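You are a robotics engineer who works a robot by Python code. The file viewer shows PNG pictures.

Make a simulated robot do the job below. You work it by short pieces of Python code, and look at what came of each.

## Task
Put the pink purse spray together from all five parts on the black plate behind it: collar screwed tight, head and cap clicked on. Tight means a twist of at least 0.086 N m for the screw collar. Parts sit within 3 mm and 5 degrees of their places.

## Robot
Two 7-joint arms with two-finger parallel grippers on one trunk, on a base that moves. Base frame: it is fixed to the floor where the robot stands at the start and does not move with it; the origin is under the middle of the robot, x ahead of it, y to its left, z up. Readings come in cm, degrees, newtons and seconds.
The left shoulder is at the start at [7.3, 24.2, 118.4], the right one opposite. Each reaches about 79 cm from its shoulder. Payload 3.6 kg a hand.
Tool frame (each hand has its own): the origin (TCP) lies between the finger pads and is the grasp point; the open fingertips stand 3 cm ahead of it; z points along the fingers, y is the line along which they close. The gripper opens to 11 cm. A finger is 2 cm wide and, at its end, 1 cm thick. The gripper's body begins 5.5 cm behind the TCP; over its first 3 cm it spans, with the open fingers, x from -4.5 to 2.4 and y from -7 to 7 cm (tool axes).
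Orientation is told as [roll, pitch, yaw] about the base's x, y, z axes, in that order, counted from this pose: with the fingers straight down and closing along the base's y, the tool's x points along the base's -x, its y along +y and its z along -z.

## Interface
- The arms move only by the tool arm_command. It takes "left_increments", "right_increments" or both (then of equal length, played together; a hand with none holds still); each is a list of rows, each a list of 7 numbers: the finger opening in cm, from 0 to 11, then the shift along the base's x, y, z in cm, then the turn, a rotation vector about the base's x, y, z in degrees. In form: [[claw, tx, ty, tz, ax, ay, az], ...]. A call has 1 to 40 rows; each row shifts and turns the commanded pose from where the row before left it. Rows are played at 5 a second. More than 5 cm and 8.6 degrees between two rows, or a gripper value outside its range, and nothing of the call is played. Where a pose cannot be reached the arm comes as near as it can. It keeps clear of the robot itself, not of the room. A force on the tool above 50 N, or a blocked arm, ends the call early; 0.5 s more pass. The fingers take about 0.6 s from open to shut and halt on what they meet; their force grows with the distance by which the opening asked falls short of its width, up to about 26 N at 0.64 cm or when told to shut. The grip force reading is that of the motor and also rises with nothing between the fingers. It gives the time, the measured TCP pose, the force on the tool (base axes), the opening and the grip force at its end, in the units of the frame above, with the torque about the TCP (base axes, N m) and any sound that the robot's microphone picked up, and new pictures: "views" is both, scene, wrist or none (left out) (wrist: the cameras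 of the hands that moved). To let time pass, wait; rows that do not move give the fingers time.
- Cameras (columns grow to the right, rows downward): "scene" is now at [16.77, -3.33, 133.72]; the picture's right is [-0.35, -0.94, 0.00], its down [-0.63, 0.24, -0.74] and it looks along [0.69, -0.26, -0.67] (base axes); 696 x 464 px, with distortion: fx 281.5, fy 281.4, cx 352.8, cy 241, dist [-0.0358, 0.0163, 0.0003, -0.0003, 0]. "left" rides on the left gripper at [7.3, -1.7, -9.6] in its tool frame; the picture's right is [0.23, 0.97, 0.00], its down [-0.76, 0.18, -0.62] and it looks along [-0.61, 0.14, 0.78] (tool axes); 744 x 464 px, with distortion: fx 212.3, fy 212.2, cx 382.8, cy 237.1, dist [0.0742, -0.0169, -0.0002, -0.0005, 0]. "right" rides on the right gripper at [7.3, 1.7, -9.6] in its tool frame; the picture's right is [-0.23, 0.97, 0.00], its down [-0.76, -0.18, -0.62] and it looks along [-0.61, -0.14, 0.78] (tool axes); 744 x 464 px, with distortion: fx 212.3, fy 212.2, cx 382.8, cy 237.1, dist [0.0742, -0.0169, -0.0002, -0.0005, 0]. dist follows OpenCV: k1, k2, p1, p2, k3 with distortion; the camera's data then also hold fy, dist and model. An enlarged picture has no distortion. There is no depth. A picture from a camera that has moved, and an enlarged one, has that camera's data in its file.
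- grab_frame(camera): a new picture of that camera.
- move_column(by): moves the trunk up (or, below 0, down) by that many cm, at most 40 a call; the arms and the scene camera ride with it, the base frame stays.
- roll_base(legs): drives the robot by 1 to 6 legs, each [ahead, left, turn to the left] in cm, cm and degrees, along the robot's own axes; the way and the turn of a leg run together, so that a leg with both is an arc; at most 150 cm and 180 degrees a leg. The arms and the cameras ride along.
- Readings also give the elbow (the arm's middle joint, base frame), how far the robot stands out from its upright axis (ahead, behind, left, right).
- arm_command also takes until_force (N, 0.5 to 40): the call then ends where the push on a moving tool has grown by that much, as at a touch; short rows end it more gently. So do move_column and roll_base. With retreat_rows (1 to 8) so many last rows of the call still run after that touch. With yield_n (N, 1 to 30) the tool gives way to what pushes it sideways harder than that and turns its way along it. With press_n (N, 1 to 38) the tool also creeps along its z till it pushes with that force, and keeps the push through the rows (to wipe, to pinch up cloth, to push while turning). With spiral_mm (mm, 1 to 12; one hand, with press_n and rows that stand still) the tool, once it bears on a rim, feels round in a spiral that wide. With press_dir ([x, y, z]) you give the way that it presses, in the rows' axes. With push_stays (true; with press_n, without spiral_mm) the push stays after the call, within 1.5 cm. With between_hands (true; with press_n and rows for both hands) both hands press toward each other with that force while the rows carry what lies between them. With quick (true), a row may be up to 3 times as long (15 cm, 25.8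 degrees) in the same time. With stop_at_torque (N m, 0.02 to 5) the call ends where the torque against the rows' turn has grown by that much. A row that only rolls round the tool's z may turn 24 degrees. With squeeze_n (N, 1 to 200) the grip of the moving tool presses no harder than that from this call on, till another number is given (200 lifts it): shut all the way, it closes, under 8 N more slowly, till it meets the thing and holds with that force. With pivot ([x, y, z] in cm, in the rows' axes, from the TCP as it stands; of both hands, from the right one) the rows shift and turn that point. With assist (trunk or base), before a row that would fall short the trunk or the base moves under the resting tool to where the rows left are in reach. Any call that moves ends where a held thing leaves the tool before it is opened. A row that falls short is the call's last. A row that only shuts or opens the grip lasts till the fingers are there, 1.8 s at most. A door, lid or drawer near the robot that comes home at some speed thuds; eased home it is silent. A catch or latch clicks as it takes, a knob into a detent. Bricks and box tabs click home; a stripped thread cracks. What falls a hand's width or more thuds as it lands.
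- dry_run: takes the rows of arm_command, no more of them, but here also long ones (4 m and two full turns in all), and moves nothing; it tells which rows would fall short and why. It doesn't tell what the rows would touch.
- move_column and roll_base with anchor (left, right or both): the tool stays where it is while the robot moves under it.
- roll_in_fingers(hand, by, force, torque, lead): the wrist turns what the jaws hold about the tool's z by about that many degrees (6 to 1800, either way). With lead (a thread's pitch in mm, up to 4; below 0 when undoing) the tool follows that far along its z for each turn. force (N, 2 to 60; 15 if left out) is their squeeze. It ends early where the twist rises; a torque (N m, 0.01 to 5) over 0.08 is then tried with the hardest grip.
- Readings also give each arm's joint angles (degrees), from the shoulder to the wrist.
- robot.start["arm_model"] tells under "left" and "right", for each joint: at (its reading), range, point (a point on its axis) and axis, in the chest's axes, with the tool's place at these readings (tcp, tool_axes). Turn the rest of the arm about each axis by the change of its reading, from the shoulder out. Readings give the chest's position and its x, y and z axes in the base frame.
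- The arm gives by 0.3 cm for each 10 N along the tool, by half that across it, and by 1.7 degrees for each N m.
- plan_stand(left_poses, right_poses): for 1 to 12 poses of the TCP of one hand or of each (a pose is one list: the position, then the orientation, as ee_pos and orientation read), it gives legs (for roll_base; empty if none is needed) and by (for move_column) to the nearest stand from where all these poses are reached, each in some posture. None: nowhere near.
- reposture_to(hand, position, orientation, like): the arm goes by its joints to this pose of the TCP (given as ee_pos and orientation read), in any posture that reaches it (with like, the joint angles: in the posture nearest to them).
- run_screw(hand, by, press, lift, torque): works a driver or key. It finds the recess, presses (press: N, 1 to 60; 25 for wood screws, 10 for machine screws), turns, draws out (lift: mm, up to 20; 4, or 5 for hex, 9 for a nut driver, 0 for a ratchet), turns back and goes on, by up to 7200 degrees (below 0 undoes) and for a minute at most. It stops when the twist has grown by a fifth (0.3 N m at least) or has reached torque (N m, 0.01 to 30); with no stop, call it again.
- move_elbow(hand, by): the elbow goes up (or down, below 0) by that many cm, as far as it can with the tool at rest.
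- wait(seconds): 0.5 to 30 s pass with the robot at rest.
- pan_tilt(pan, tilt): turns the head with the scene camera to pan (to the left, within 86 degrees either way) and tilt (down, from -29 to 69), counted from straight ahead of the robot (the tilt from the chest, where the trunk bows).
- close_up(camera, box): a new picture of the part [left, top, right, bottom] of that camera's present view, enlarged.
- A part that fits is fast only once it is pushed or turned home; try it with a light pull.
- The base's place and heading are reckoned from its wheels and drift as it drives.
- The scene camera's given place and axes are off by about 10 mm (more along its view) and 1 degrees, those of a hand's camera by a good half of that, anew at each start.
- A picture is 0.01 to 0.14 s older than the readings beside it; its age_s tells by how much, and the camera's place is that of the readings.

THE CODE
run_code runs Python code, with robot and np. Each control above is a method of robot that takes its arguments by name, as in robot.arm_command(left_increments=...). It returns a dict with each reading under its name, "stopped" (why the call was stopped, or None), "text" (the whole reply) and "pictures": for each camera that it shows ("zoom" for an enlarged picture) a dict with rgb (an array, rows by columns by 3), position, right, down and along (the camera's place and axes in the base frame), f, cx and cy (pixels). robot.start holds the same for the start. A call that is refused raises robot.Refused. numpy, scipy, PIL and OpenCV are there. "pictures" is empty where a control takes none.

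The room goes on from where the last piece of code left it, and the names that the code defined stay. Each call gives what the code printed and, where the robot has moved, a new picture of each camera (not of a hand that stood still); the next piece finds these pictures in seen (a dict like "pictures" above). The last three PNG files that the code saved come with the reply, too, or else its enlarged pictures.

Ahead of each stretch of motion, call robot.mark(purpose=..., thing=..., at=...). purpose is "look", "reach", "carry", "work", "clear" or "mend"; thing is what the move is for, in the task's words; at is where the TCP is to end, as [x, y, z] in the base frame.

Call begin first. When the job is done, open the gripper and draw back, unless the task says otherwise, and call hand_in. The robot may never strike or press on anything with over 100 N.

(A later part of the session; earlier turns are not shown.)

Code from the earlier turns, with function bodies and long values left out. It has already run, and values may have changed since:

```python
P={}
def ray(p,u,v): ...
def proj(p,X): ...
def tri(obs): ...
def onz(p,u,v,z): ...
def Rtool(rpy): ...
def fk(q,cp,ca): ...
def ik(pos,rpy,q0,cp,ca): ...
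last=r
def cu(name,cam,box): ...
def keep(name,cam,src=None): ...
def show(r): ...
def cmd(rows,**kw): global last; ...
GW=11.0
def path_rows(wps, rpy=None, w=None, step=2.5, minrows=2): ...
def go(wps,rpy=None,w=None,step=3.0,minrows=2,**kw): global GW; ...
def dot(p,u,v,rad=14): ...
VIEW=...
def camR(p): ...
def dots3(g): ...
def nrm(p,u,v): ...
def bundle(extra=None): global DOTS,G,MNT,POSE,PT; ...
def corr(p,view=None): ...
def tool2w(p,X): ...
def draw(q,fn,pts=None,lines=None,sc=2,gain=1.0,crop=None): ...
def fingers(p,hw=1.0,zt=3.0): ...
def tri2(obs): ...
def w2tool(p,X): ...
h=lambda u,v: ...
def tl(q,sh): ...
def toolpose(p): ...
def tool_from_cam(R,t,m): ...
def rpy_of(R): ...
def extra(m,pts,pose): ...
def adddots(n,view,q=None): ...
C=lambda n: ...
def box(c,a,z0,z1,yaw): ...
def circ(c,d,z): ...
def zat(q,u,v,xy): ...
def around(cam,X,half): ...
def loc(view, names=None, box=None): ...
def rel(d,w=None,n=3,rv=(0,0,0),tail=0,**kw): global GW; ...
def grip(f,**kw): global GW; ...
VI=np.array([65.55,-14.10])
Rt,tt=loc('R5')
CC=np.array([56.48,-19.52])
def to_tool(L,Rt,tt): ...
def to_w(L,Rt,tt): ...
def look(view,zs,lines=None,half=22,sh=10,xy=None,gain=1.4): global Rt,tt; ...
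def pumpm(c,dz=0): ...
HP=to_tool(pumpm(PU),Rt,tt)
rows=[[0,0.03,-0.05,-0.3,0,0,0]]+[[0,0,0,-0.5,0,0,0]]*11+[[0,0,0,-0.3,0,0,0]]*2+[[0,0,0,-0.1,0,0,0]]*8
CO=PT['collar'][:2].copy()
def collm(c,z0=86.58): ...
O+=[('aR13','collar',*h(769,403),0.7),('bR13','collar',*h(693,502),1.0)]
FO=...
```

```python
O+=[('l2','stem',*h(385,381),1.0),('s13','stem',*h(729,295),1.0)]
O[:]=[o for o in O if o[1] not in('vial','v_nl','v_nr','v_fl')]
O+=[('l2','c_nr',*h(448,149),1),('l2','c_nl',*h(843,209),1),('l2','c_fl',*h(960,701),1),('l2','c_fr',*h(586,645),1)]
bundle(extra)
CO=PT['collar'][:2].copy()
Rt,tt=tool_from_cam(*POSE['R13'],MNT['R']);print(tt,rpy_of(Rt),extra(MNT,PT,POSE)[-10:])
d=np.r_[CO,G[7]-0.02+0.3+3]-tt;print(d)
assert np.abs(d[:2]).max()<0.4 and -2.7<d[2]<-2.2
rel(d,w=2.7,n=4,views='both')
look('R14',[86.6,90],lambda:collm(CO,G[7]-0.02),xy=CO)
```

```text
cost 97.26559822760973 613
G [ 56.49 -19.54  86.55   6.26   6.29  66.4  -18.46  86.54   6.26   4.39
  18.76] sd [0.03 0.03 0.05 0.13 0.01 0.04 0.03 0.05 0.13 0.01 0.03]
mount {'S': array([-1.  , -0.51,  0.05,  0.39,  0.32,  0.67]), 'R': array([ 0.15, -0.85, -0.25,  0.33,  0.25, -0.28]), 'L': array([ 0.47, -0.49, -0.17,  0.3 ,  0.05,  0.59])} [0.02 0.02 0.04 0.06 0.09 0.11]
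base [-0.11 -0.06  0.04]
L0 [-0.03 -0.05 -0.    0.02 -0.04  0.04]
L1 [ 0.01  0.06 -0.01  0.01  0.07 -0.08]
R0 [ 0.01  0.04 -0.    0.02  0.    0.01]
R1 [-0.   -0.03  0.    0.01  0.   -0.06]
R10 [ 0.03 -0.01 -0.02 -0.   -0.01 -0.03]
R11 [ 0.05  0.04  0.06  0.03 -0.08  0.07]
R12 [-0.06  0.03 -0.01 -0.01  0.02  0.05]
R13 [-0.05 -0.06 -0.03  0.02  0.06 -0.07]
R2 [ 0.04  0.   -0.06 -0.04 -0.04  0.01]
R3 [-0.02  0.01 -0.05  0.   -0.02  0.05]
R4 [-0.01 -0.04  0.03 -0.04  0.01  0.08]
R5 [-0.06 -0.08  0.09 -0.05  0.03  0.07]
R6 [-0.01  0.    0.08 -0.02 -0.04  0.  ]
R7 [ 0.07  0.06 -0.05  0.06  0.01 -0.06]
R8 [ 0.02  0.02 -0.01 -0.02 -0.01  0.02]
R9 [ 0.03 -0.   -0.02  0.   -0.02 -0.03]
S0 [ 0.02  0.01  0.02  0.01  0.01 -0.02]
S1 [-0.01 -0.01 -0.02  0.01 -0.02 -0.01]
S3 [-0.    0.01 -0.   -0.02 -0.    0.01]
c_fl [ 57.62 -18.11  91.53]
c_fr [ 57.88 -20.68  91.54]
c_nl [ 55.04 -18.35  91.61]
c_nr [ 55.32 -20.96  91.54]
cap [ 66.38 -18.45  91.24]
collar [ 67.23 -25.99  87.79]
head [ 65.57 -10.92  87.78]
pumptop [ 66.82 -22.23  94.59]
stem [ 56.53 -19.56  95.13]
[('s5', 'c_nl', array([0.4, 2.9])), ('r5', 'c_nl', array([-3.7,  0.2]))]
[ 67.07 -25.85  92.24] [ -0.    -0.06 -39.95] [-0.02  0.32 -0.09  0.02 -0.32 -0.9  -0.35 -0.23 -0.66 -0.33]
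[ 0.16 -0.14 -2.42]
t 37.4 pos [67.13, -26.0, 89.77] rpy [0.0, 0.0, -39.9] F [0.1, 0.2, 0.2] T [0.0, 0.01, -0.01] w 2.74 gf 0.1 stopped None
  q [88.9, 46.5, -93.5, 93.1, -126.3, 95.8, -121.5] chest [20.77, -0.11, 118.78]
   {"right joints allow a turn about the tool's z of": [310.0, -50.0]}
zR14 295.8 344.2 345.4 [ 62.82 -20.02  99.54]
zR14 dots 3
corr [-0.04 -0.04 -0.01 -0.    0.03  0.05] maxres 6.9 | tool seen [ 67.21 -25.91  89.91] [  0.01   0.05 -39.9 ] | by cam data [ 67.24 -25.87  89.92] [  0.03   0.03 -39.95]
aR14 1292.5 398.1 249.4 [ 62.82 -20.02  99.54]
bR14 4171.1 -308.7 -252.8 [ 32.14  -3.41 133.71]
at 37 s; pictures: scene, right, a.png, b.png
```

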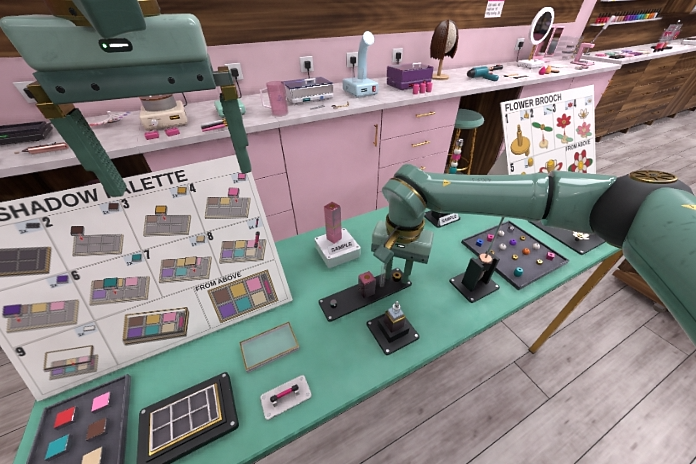

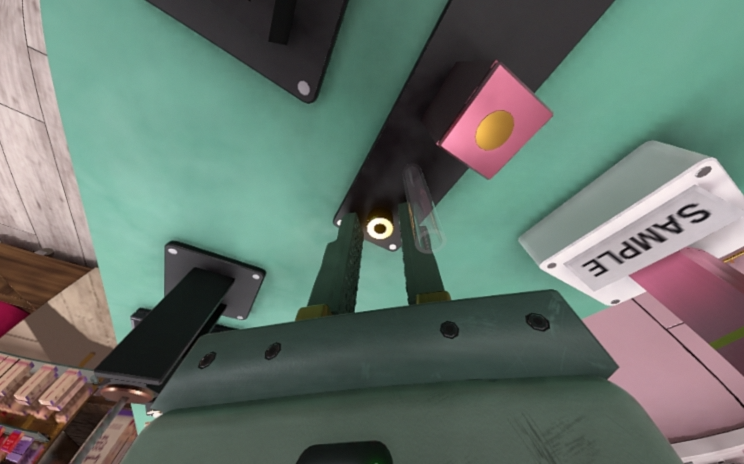

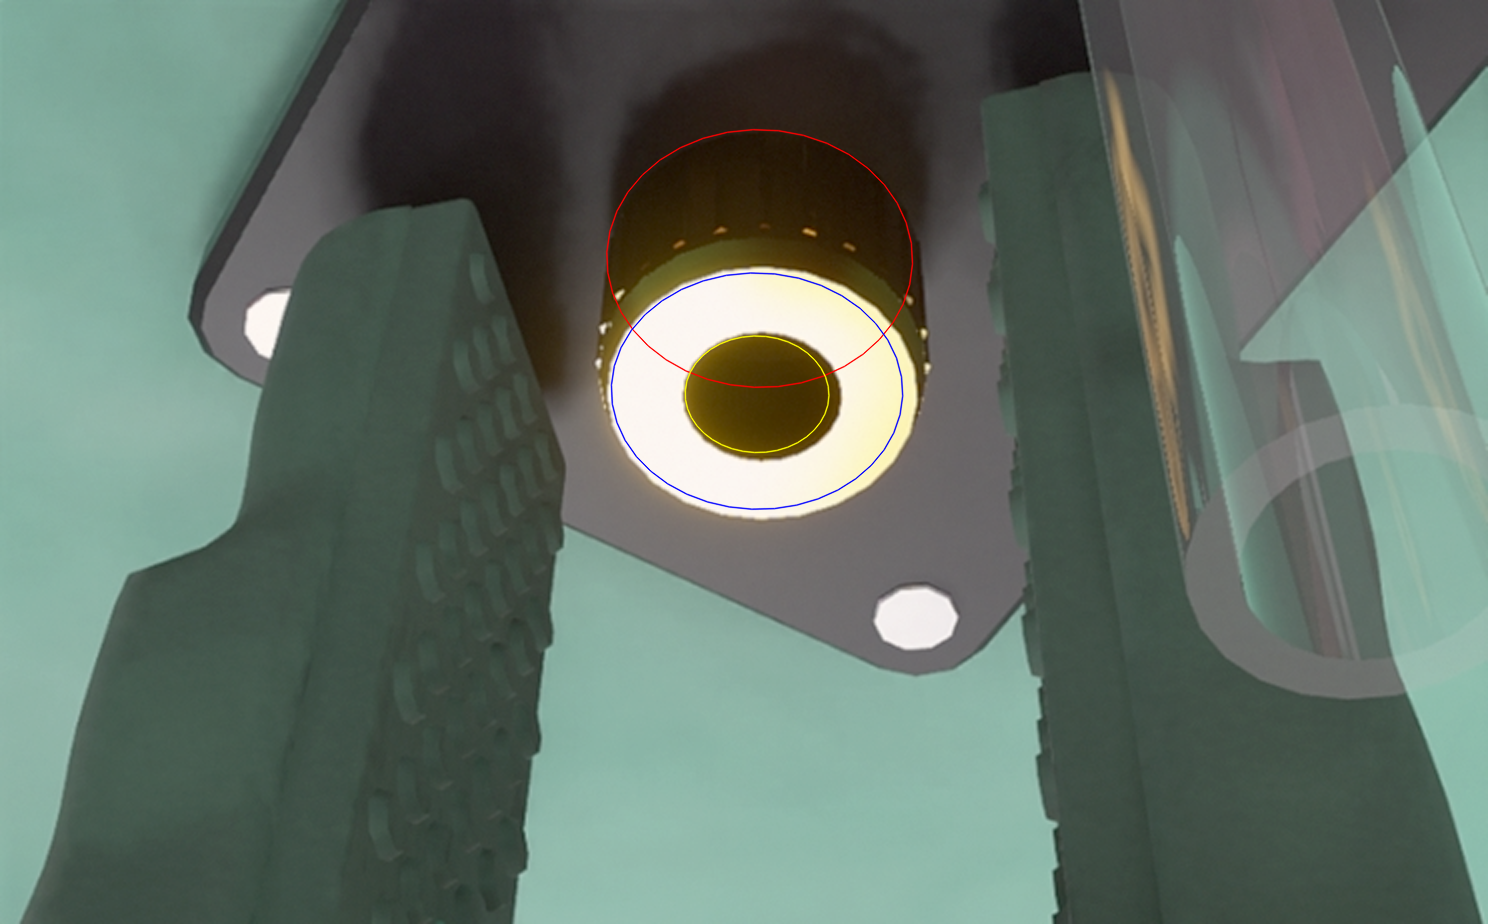

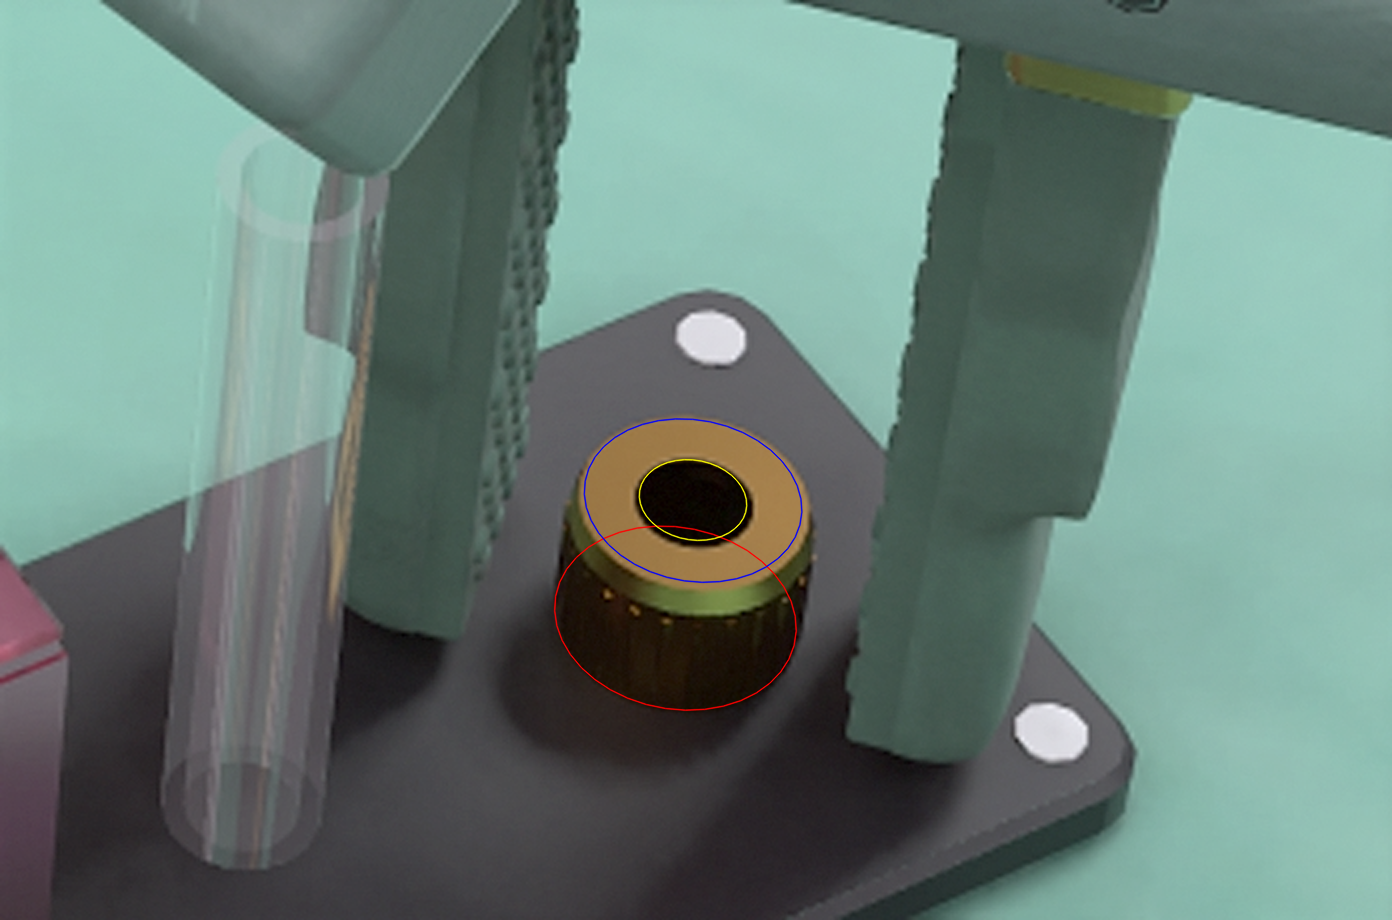

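```python
O[:]=[o for o in O if o[0]!='zR14']
grip(15,views='both')
assert 1.5<last['right_gripper_width']<2.0
cu('g14','right',[345,195,415,255])
p=np.array(last['right_ee_pos']);R2,t2=toolpose(P['g14']);print(t2)
NK=np.array([56.51,-19.55])
robot.mark(purpose="carry",thing="screw collar onto the vial's neck",at=[NK[0],NK[1],96.3])
off=p-(t2+[-0.04,-0.04,0])
rows=path_rows([p+[0,0,10.3],np.array([57.0,-19.8,100.3])+off,np.r_[NK,99.1]+off],step=2.0)
rows=np.array(rows);z=p[2]+np.cumsum(rows[:,3]);k=np.argmax(z>96.5)+1;n=len(rows)-k
wgt=np.ones(n);wgt[0]=wgt[-1]=0.5;wgt/=wgt.sum();rows[k:,6]=58*wgt;print(rows.round(2))
cmd(rows,views='both')
look('R15',[92,98],lambda:[circ(NK,1.25,93.72)])
```

```text
t 38.4 pos [67.2, -26.12, 89.98] rpy [-0.1, 0.1, -39.9] F [-0.2, 0.3, 0.9] T [0.01, 0.03, -0.02] w 1.73 gf 15.2 stopped None
  q [89.0, 46.6, -93.5, 93.1, -126.2, 95.9, -121.7] chest [20.76, -0.11, 118.78]
   {'left_mean force': [-0.09, 0.05, 0.04], 'right_mean force': [-0.27, -0.25, 0.18], "right joints allow a turn about the tool's z of": [310.0, -50.0]}
g14 1636.1 393.5 323.7 [ 62.82 -20.06  99.5 ]
[ 67.23 -25.92  89.87]
[[ 0.    0.    0.    0.23  0.    0.    0.  ]
 [ 0.    0.    0.    0.64  0.    0.    0.  ]
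 [ 0.    0.    0.    1.    0.    0.    0.  ]
 [ 0.    0.    0.    1.3   0.    0.    0.  ]
 [ 0.    0.    0.    1.55  0.    0.    0.  ]
 [ 0.    0.    0.    1.75  0.    0.    0.  ]
 [ 0.   -0.    0.    1.89  0.    0.    0.  ]
 [ 0.   -0.7   0.42  1.68  0.    0.    3.22]
 [ 0.   -1.67  1.01  0.29  0.    0.    6.44]
 [ 0.   -1.68  1.02  0.02  0.    0.    6.44]
 [ 0.   -1.61  0.97  0.02  0.    0.    6.44]
 [ 0.   -1.5   0.9   0.02  0.    0.    6.44]
 [ 0.   -1.33  0.8   0.02  0.    0.    6.44]
 [ 0.   -1.12  0.67  0.01  0.    0.    6.44]
 [ 0.   -0.74  0.43 -0.41  0.    0.    6.44]
 [ 0.   -0.25  0.13 -0.58  0.    0.    6.44]
 [ 0.   -0.08  0.04 -0.21  0.    0.    3.22]]
t 42.2 pos [56.3, -19.79, 99.07] rpy [0.1, -0.1, 17.8] F [0.5, -0.3, 0.1] T [-0.01, 0.02, -0.02] w 1.72 gf 15.7 stopped None
  q [103.4, 50.0, -96.1, 122.6, -121.3, 104.2, -158.1] chest [20.69, -0.18, 118.6]
   {"right joints allow a turn about the tool's z of": [360.0, -20.0]}
zR15 659.7 369.7 356.5 [ 49.15 -20.31 108.61]
zR15 dots 8
corr [-0.03 -0.    0.08 -0.01 -0.03  0.01] maxres 0.8 | tool seen [ 56.44 -19.68  99.08] [ 0.11 -0.07 17.83] | by cam data [ 56.47 -19.67  98.99] [ 0.13 -0.05 17.82]
aR15 1106.6 375.9 342.3 [ 49.15 -20.31 108.61]
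bR15 3132.6 -145.2 -445.6 [ 32.18  -3.41 133.59]
at 42 s; pictures: scene, right, a.png, b.png
```

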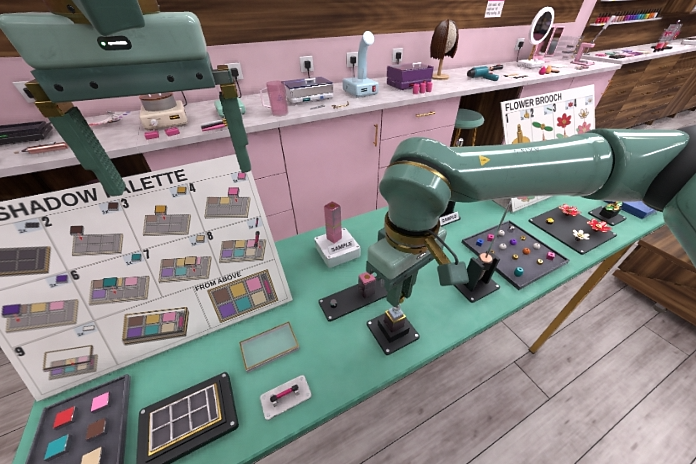

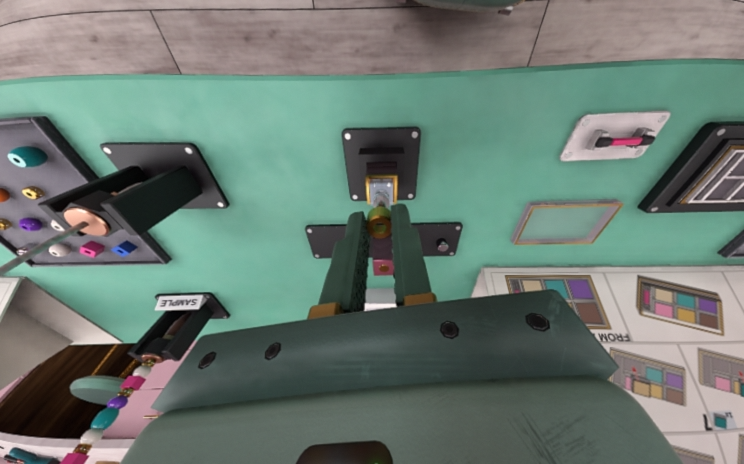

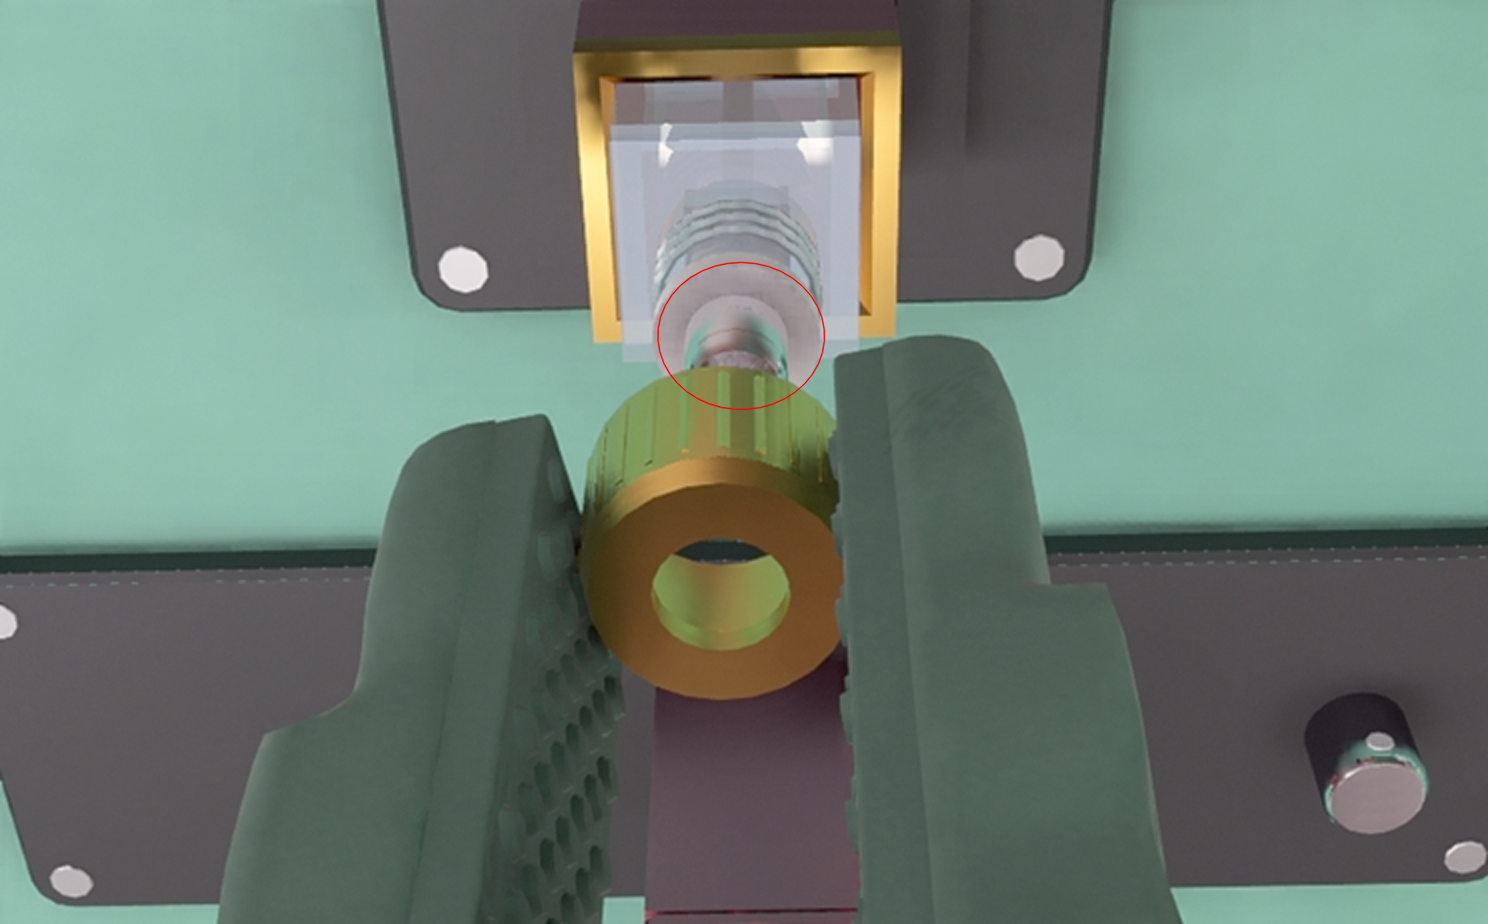

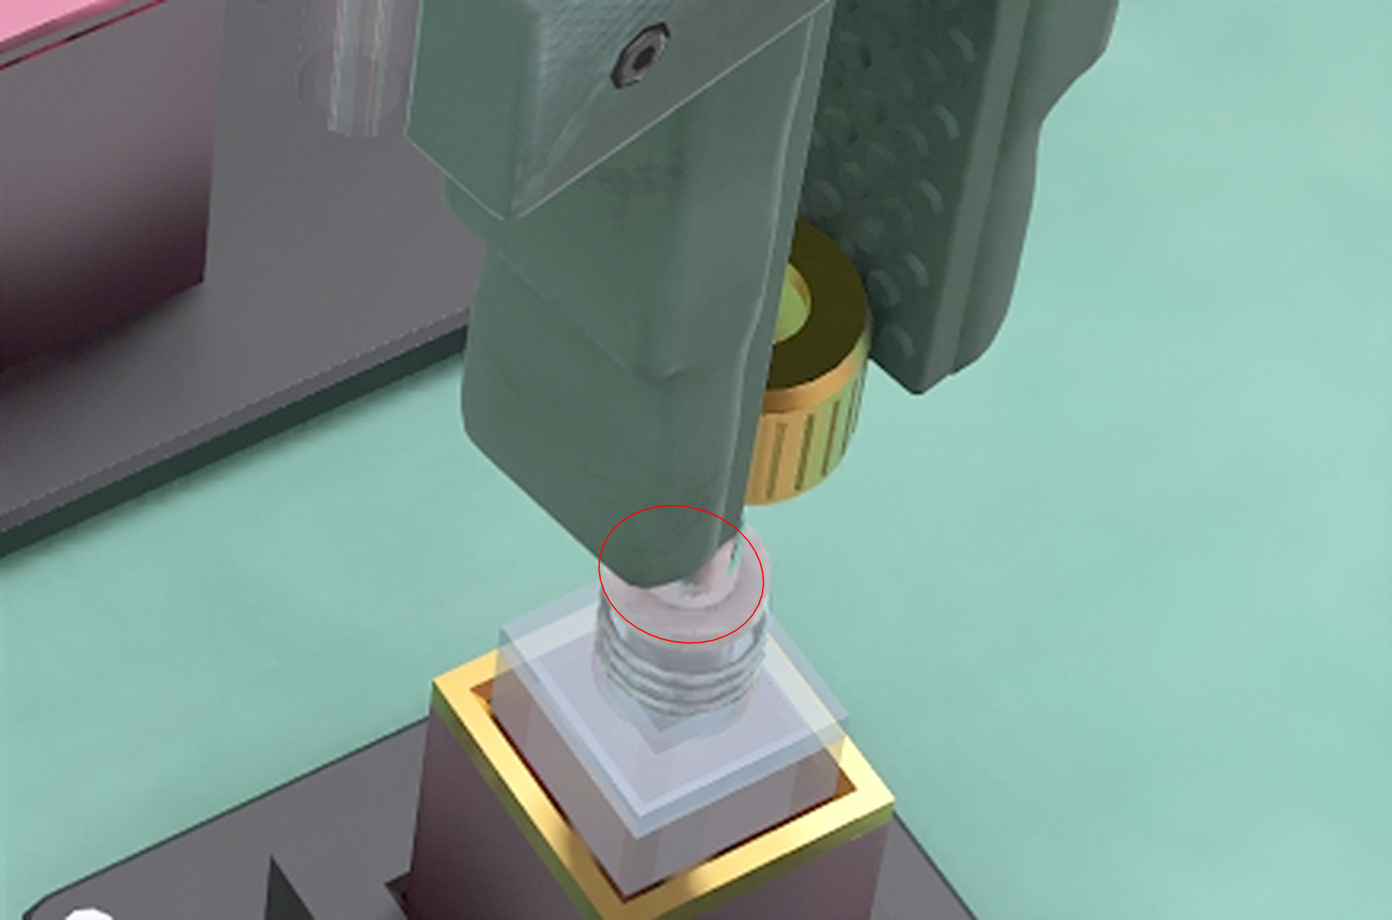

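```python
def look(view,zs,lines=None,half=22,sh=10,xy=None,gain=1.3):
    global Rt,tt
    xy=CC if xy is None else xy
    Rt,tt=loc(view)
    cu('a'+view,'right',around('right',[[*xy,z] for z in zs],half));VIEW['a'+view]=view
    cu('b'+view,'scene',around('scene',[[*xy,z] for z in zs],sh));VIEW['b'+view]=None
    L=lines() if lines else None
    draw(C('a'+view),'a.png',lines=L,gain=gain);draw(C('b'+view),'b.png',lines=L,gain=gain)
X=onz(C('aR15'),*h(721,594.5),tt[2]-2.09);print('collar top',X,'in tool',(X-tt)@Rt)
print('flange',onz(C('aR15'),*h(738,333),93.72))
NK=np.array([56.51,-19.57]);d=NK-X[:2];print(d)
assert np.abs(d).max()<0.25
rows=[[0,d[0],d[1],-0.3,0,0,0]]+[[0,0,0,-0.4,0,0,0]]*3+[[0,0,0,-0.25,0,0,0]]*2+[[0,0,0,-0.12,0,0,0]]*11
cmd(rows,until_force=3,views='both')
look('R16',[91,96],lambda:[circ(NK,0.84,tt[2]-2.09)])
```

```text
collar top [ 56.53 -19.67  96.99] in tool [-0.08 -0.02  2.09]
flange [ 56.48 -19.57  93.72]
[-0.02  0.1 ]
t 45.3 pos [56.35, -19.78, 96.62] rpy [0.1, -0.2, 17.7] F [0.3, 0.0, 1.4] T [0.01, -0.02, 0.02] w 1.72 gf 15.5 stopped stopped in row 13 (right hand): the force on the tool changed by as much as was asked; the commanded pose now lies on the row's line, as far along as the tool got
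  q [100.2, 49.6, -97.5, 122.4, -123.9, 101.2, -156.1] chest [20.68, -0.17, 118.6]
   {"right joints allow a turn about the tool's z of": [360.0, -20.0], 'stopped in row 13 (right hand)': "the force on the tool changed by as much as was asked; the commanded pose now lies on the row's line, as far along as the tool got"}
zR16 628.8 372.5 320.2 [ 49.12 -20.13 106.05]
zR16 dots 8
corr [-0.03 -0.03  0.04  0.01 -0.03 -0.08] maxres 0.8 | tool seen [ 56.43 -19.55  96.49] [ 0.03 -0.12 17.73] | by cam data [ 56.45 -19.51  96.44] [ 0.02 -0.09 17.8 ]
aR16 1157.2 389.7 304.5 [ 49.12 -20.13 106.05]
bR16 3378.0 -178.2 -564.7 [ 32.17  -3.4  133.59]
at 45 s; pictures: scene, right, a.png, b.png
```

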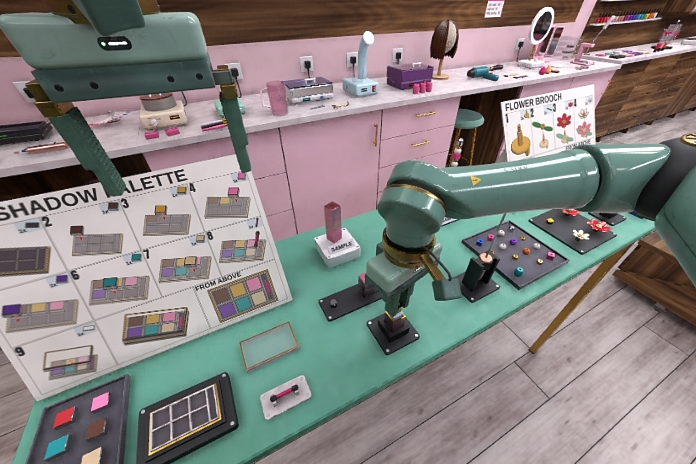

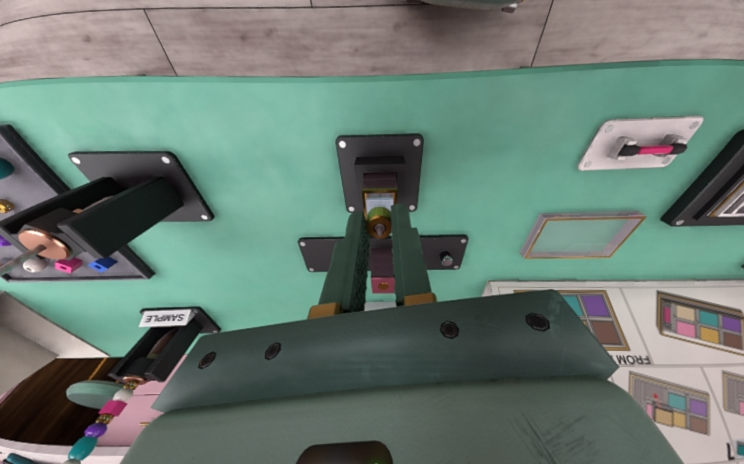

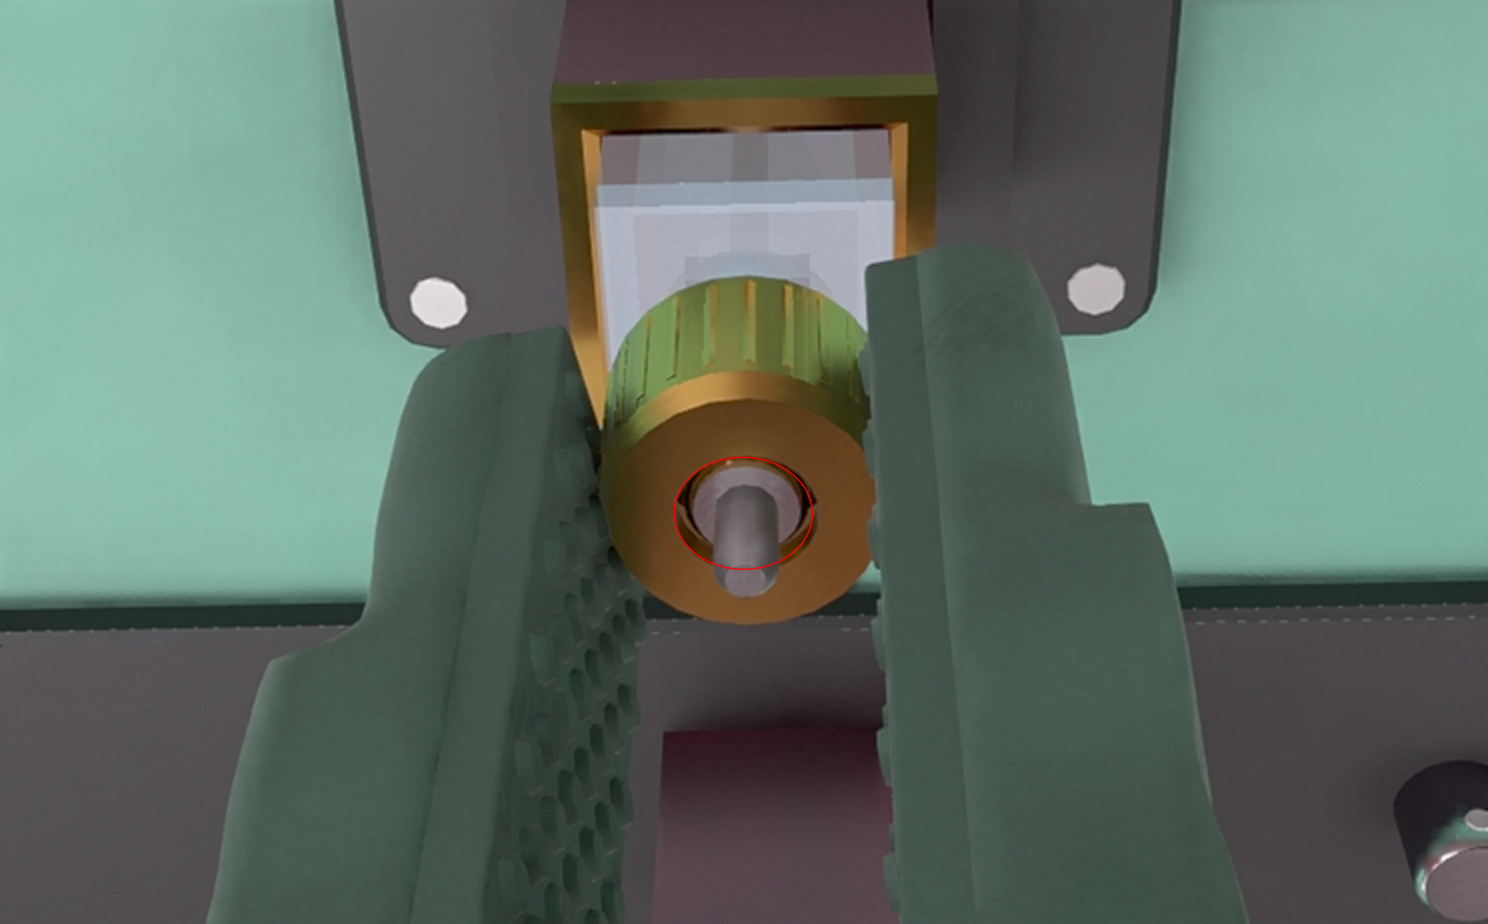

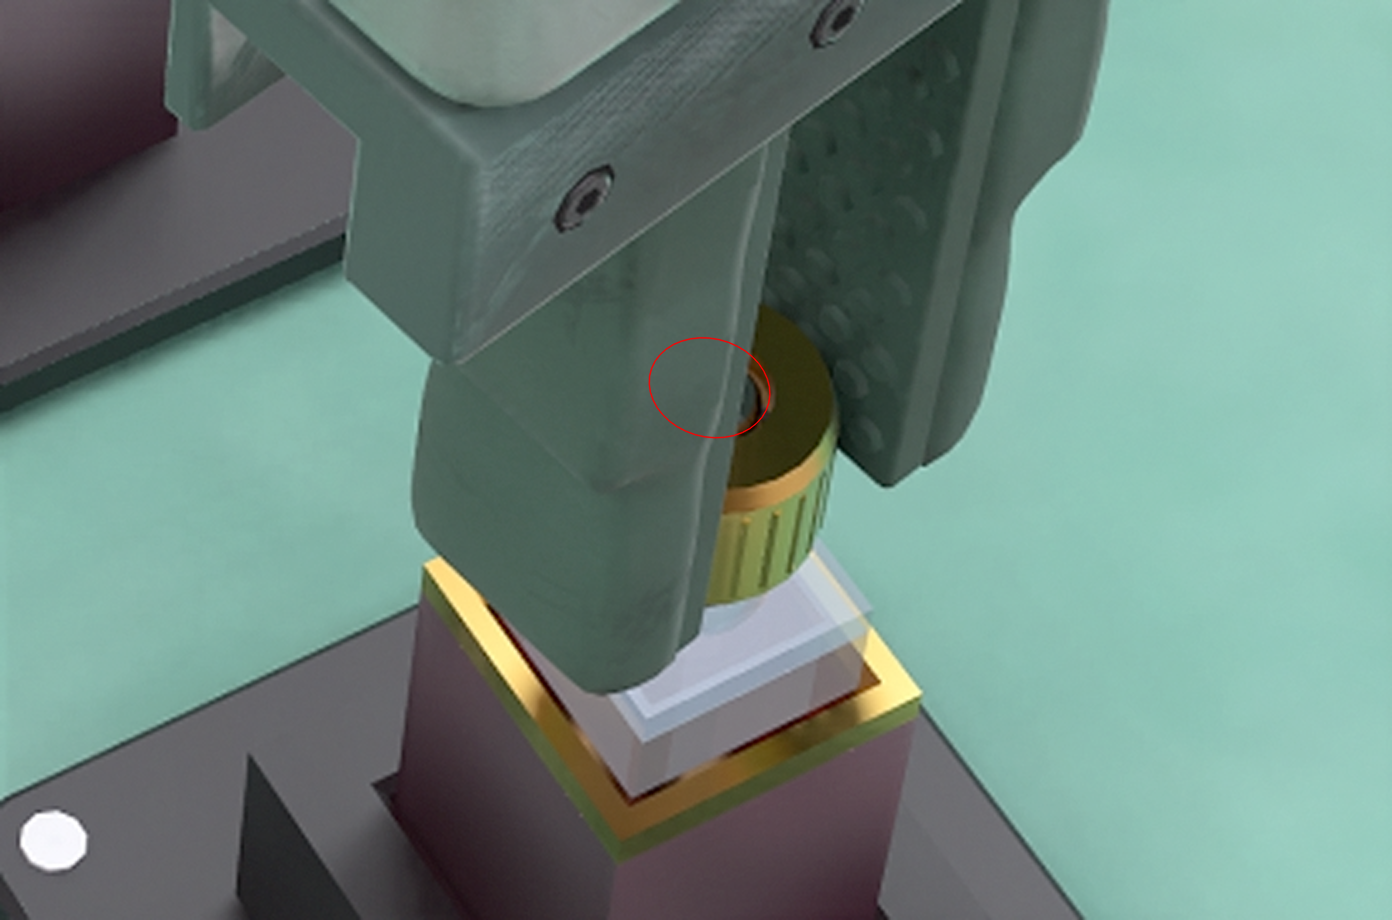

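```python
robot.mark(purpose="work",thing="screw collar",at=[56.45,-19.6,96.0])
rows=[[0,0,0,0,0,0,-a] for a in [6,12]+[18]*16+[10,4]]
print(robot.dry_run(right_increments=rows)['text'])
cmd(rows,press_n=4,stop_at_torque=0.1,views='both')
look('R17',[91,96],lambda:[circ(NK,0.84,tt[2]-2.09)])
```

```text
every row is in reach
t 49.6 pos [56.4, -19.66, 96.25] rpy [0.1, -0.2, 57.9] F [-0.7, 0.6, 3.6] T [-0.01, 0.05, 0.03] w 1.72 gf 14.9 stopped None
  q [63.1, 42.7, -53.5, 122.2, -164.9, 145.2, 132.0] chest [20.66, -0.16, 118.6]
   {"right joints allow a turn about the tool's z of": [40.0, -340.0]}
zR17 532.1 493.5 305.4 [ 51.31 -24.84 105.88]
zR17 dots 6
corr [-0.05  0.02  0.02  0.01 -0.02  0.06] maxres 0.6 | tool seen [ 56.46 -19.6   96.29] [ 0.05 -0.14 58.  ] | by cam data [ 56.51 -19.63  96.27] [ 0.06 -0.12 57.94]
aR17 1143.3 378.9 295.3 [ 51.31 -24.84 105.88]
bR17 3378.0 -178.2 -564.7 [ 32.14  -3.39 133.6 ]
at 50 s; pictures: scene, right, a.png, b.png
```

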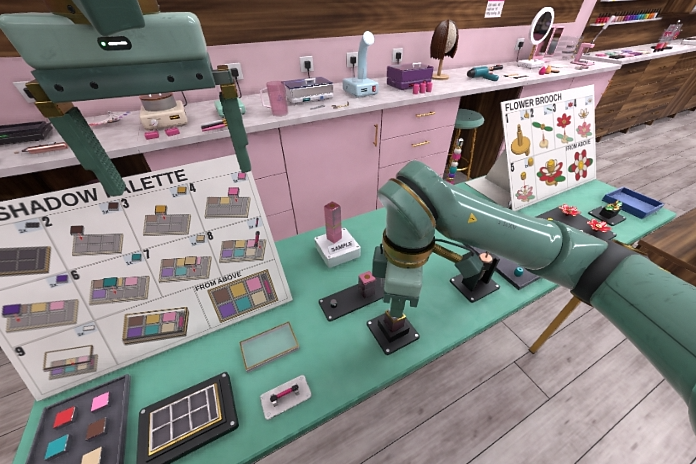

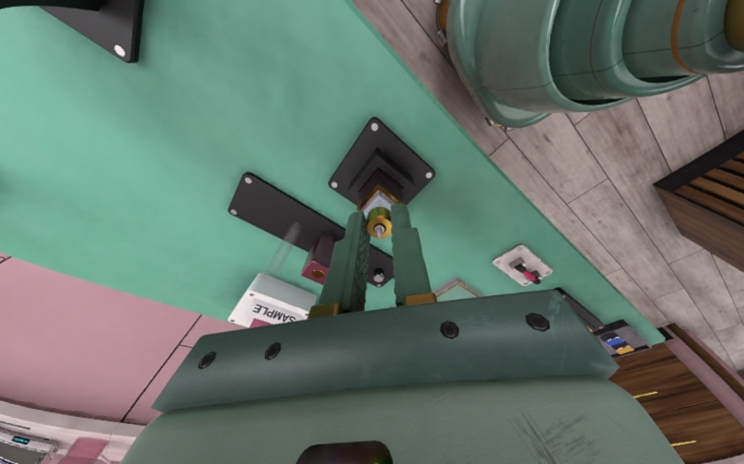

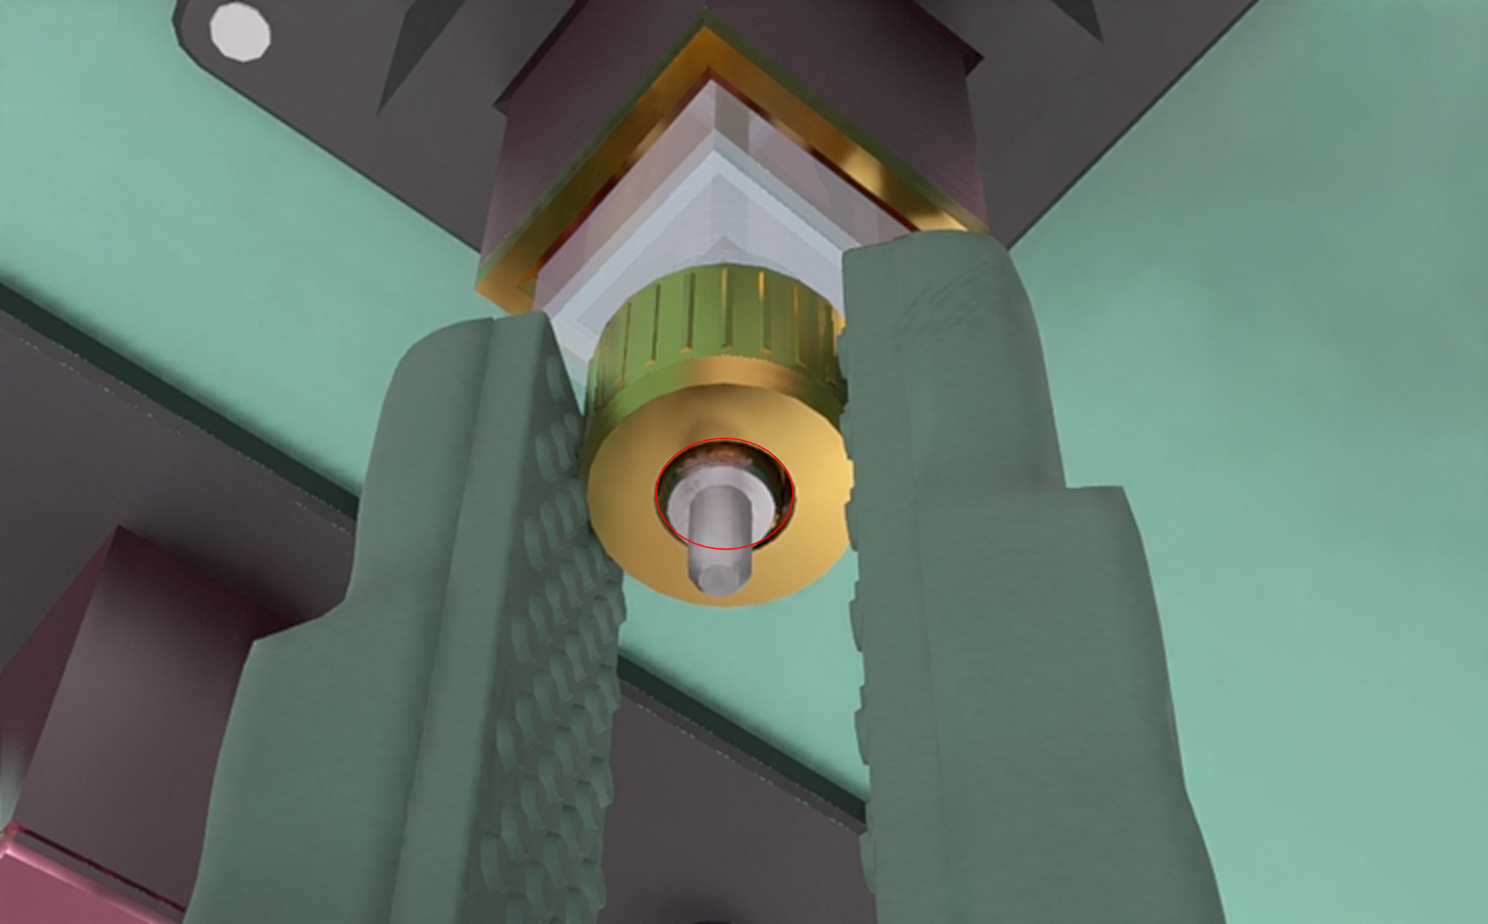

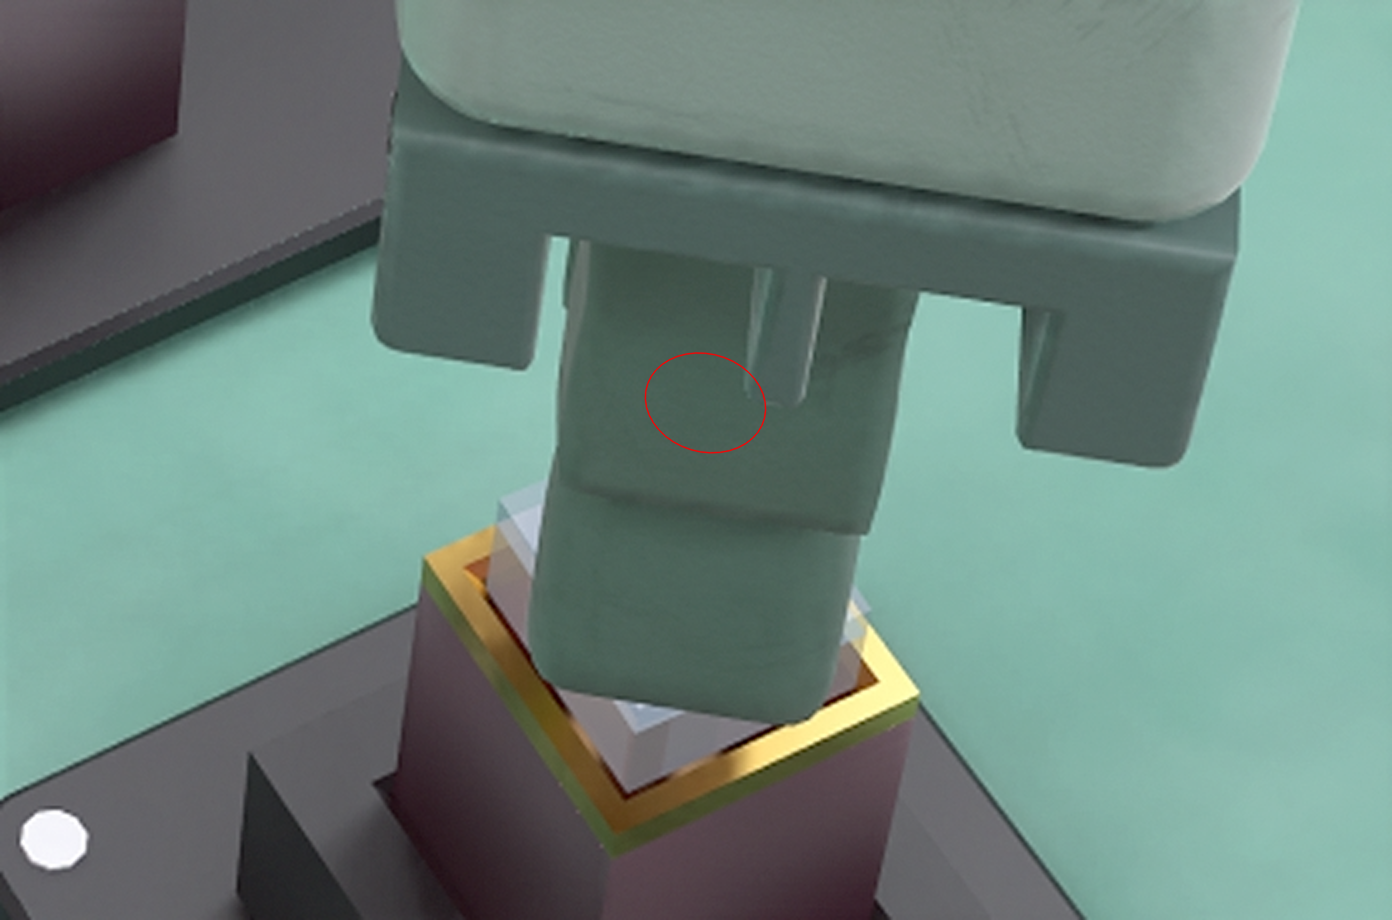

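```python
print(last['right_elbow'])
def windback(a_list,w=2.8):
    global GW
    GW=w
    return cmd([[w,0,0,0,0,0,0]]+[[w,0,0,0,0,0,a] for a in a_list],views='both')
windback([10,20]+[23.5]*11+[20,11.5])
print(last['right_elbow'])
look('R18',[91,96],lambda:[circ(NK,0.84,94.2)])
```

```text
[43.6, -43.67, 105.45]
t 53.9 pos [56.45, -19.6, 96.05] rpy [0.1, -0.3, 18.0] F [1.5, 0.3, -0.8] T [-0.01, -0.03, 0.0] w 2.85 gf 0.0 stopped None
  q [109.9, 47.9, -109.8, 122.3, -116.6, 91.0, -151.9] chest [20.67, -0.19, 118.64]
   {"right joints allow a turn about the tool's z of": [360.0, -20.0]}
[45.26, -45.61, 122.09]
zR18 628.8 372.5 317.4 [ 49.1  -20.25 105.8 ]
zR18 dots 7
corr [-0.02  0.01 -0.07 -0.04  0.02 -0.03] maxres 0.7 | tool seen [ 56.43 -19.58  96.14] [ 0.05 -0.22 18.02] | by cam data [ 56.45 -19.58  96.21] [ 0.09 -0.25 18.04]
aR18 1143.3 381.6 295.3 [ 49.1  -20.25 105.8 ]
bR18 3471.1 -192.7 -593.0 [ 32.16  -3.42 133.63]
at 54 s; pictures: scene, right, a.png, b.png
```

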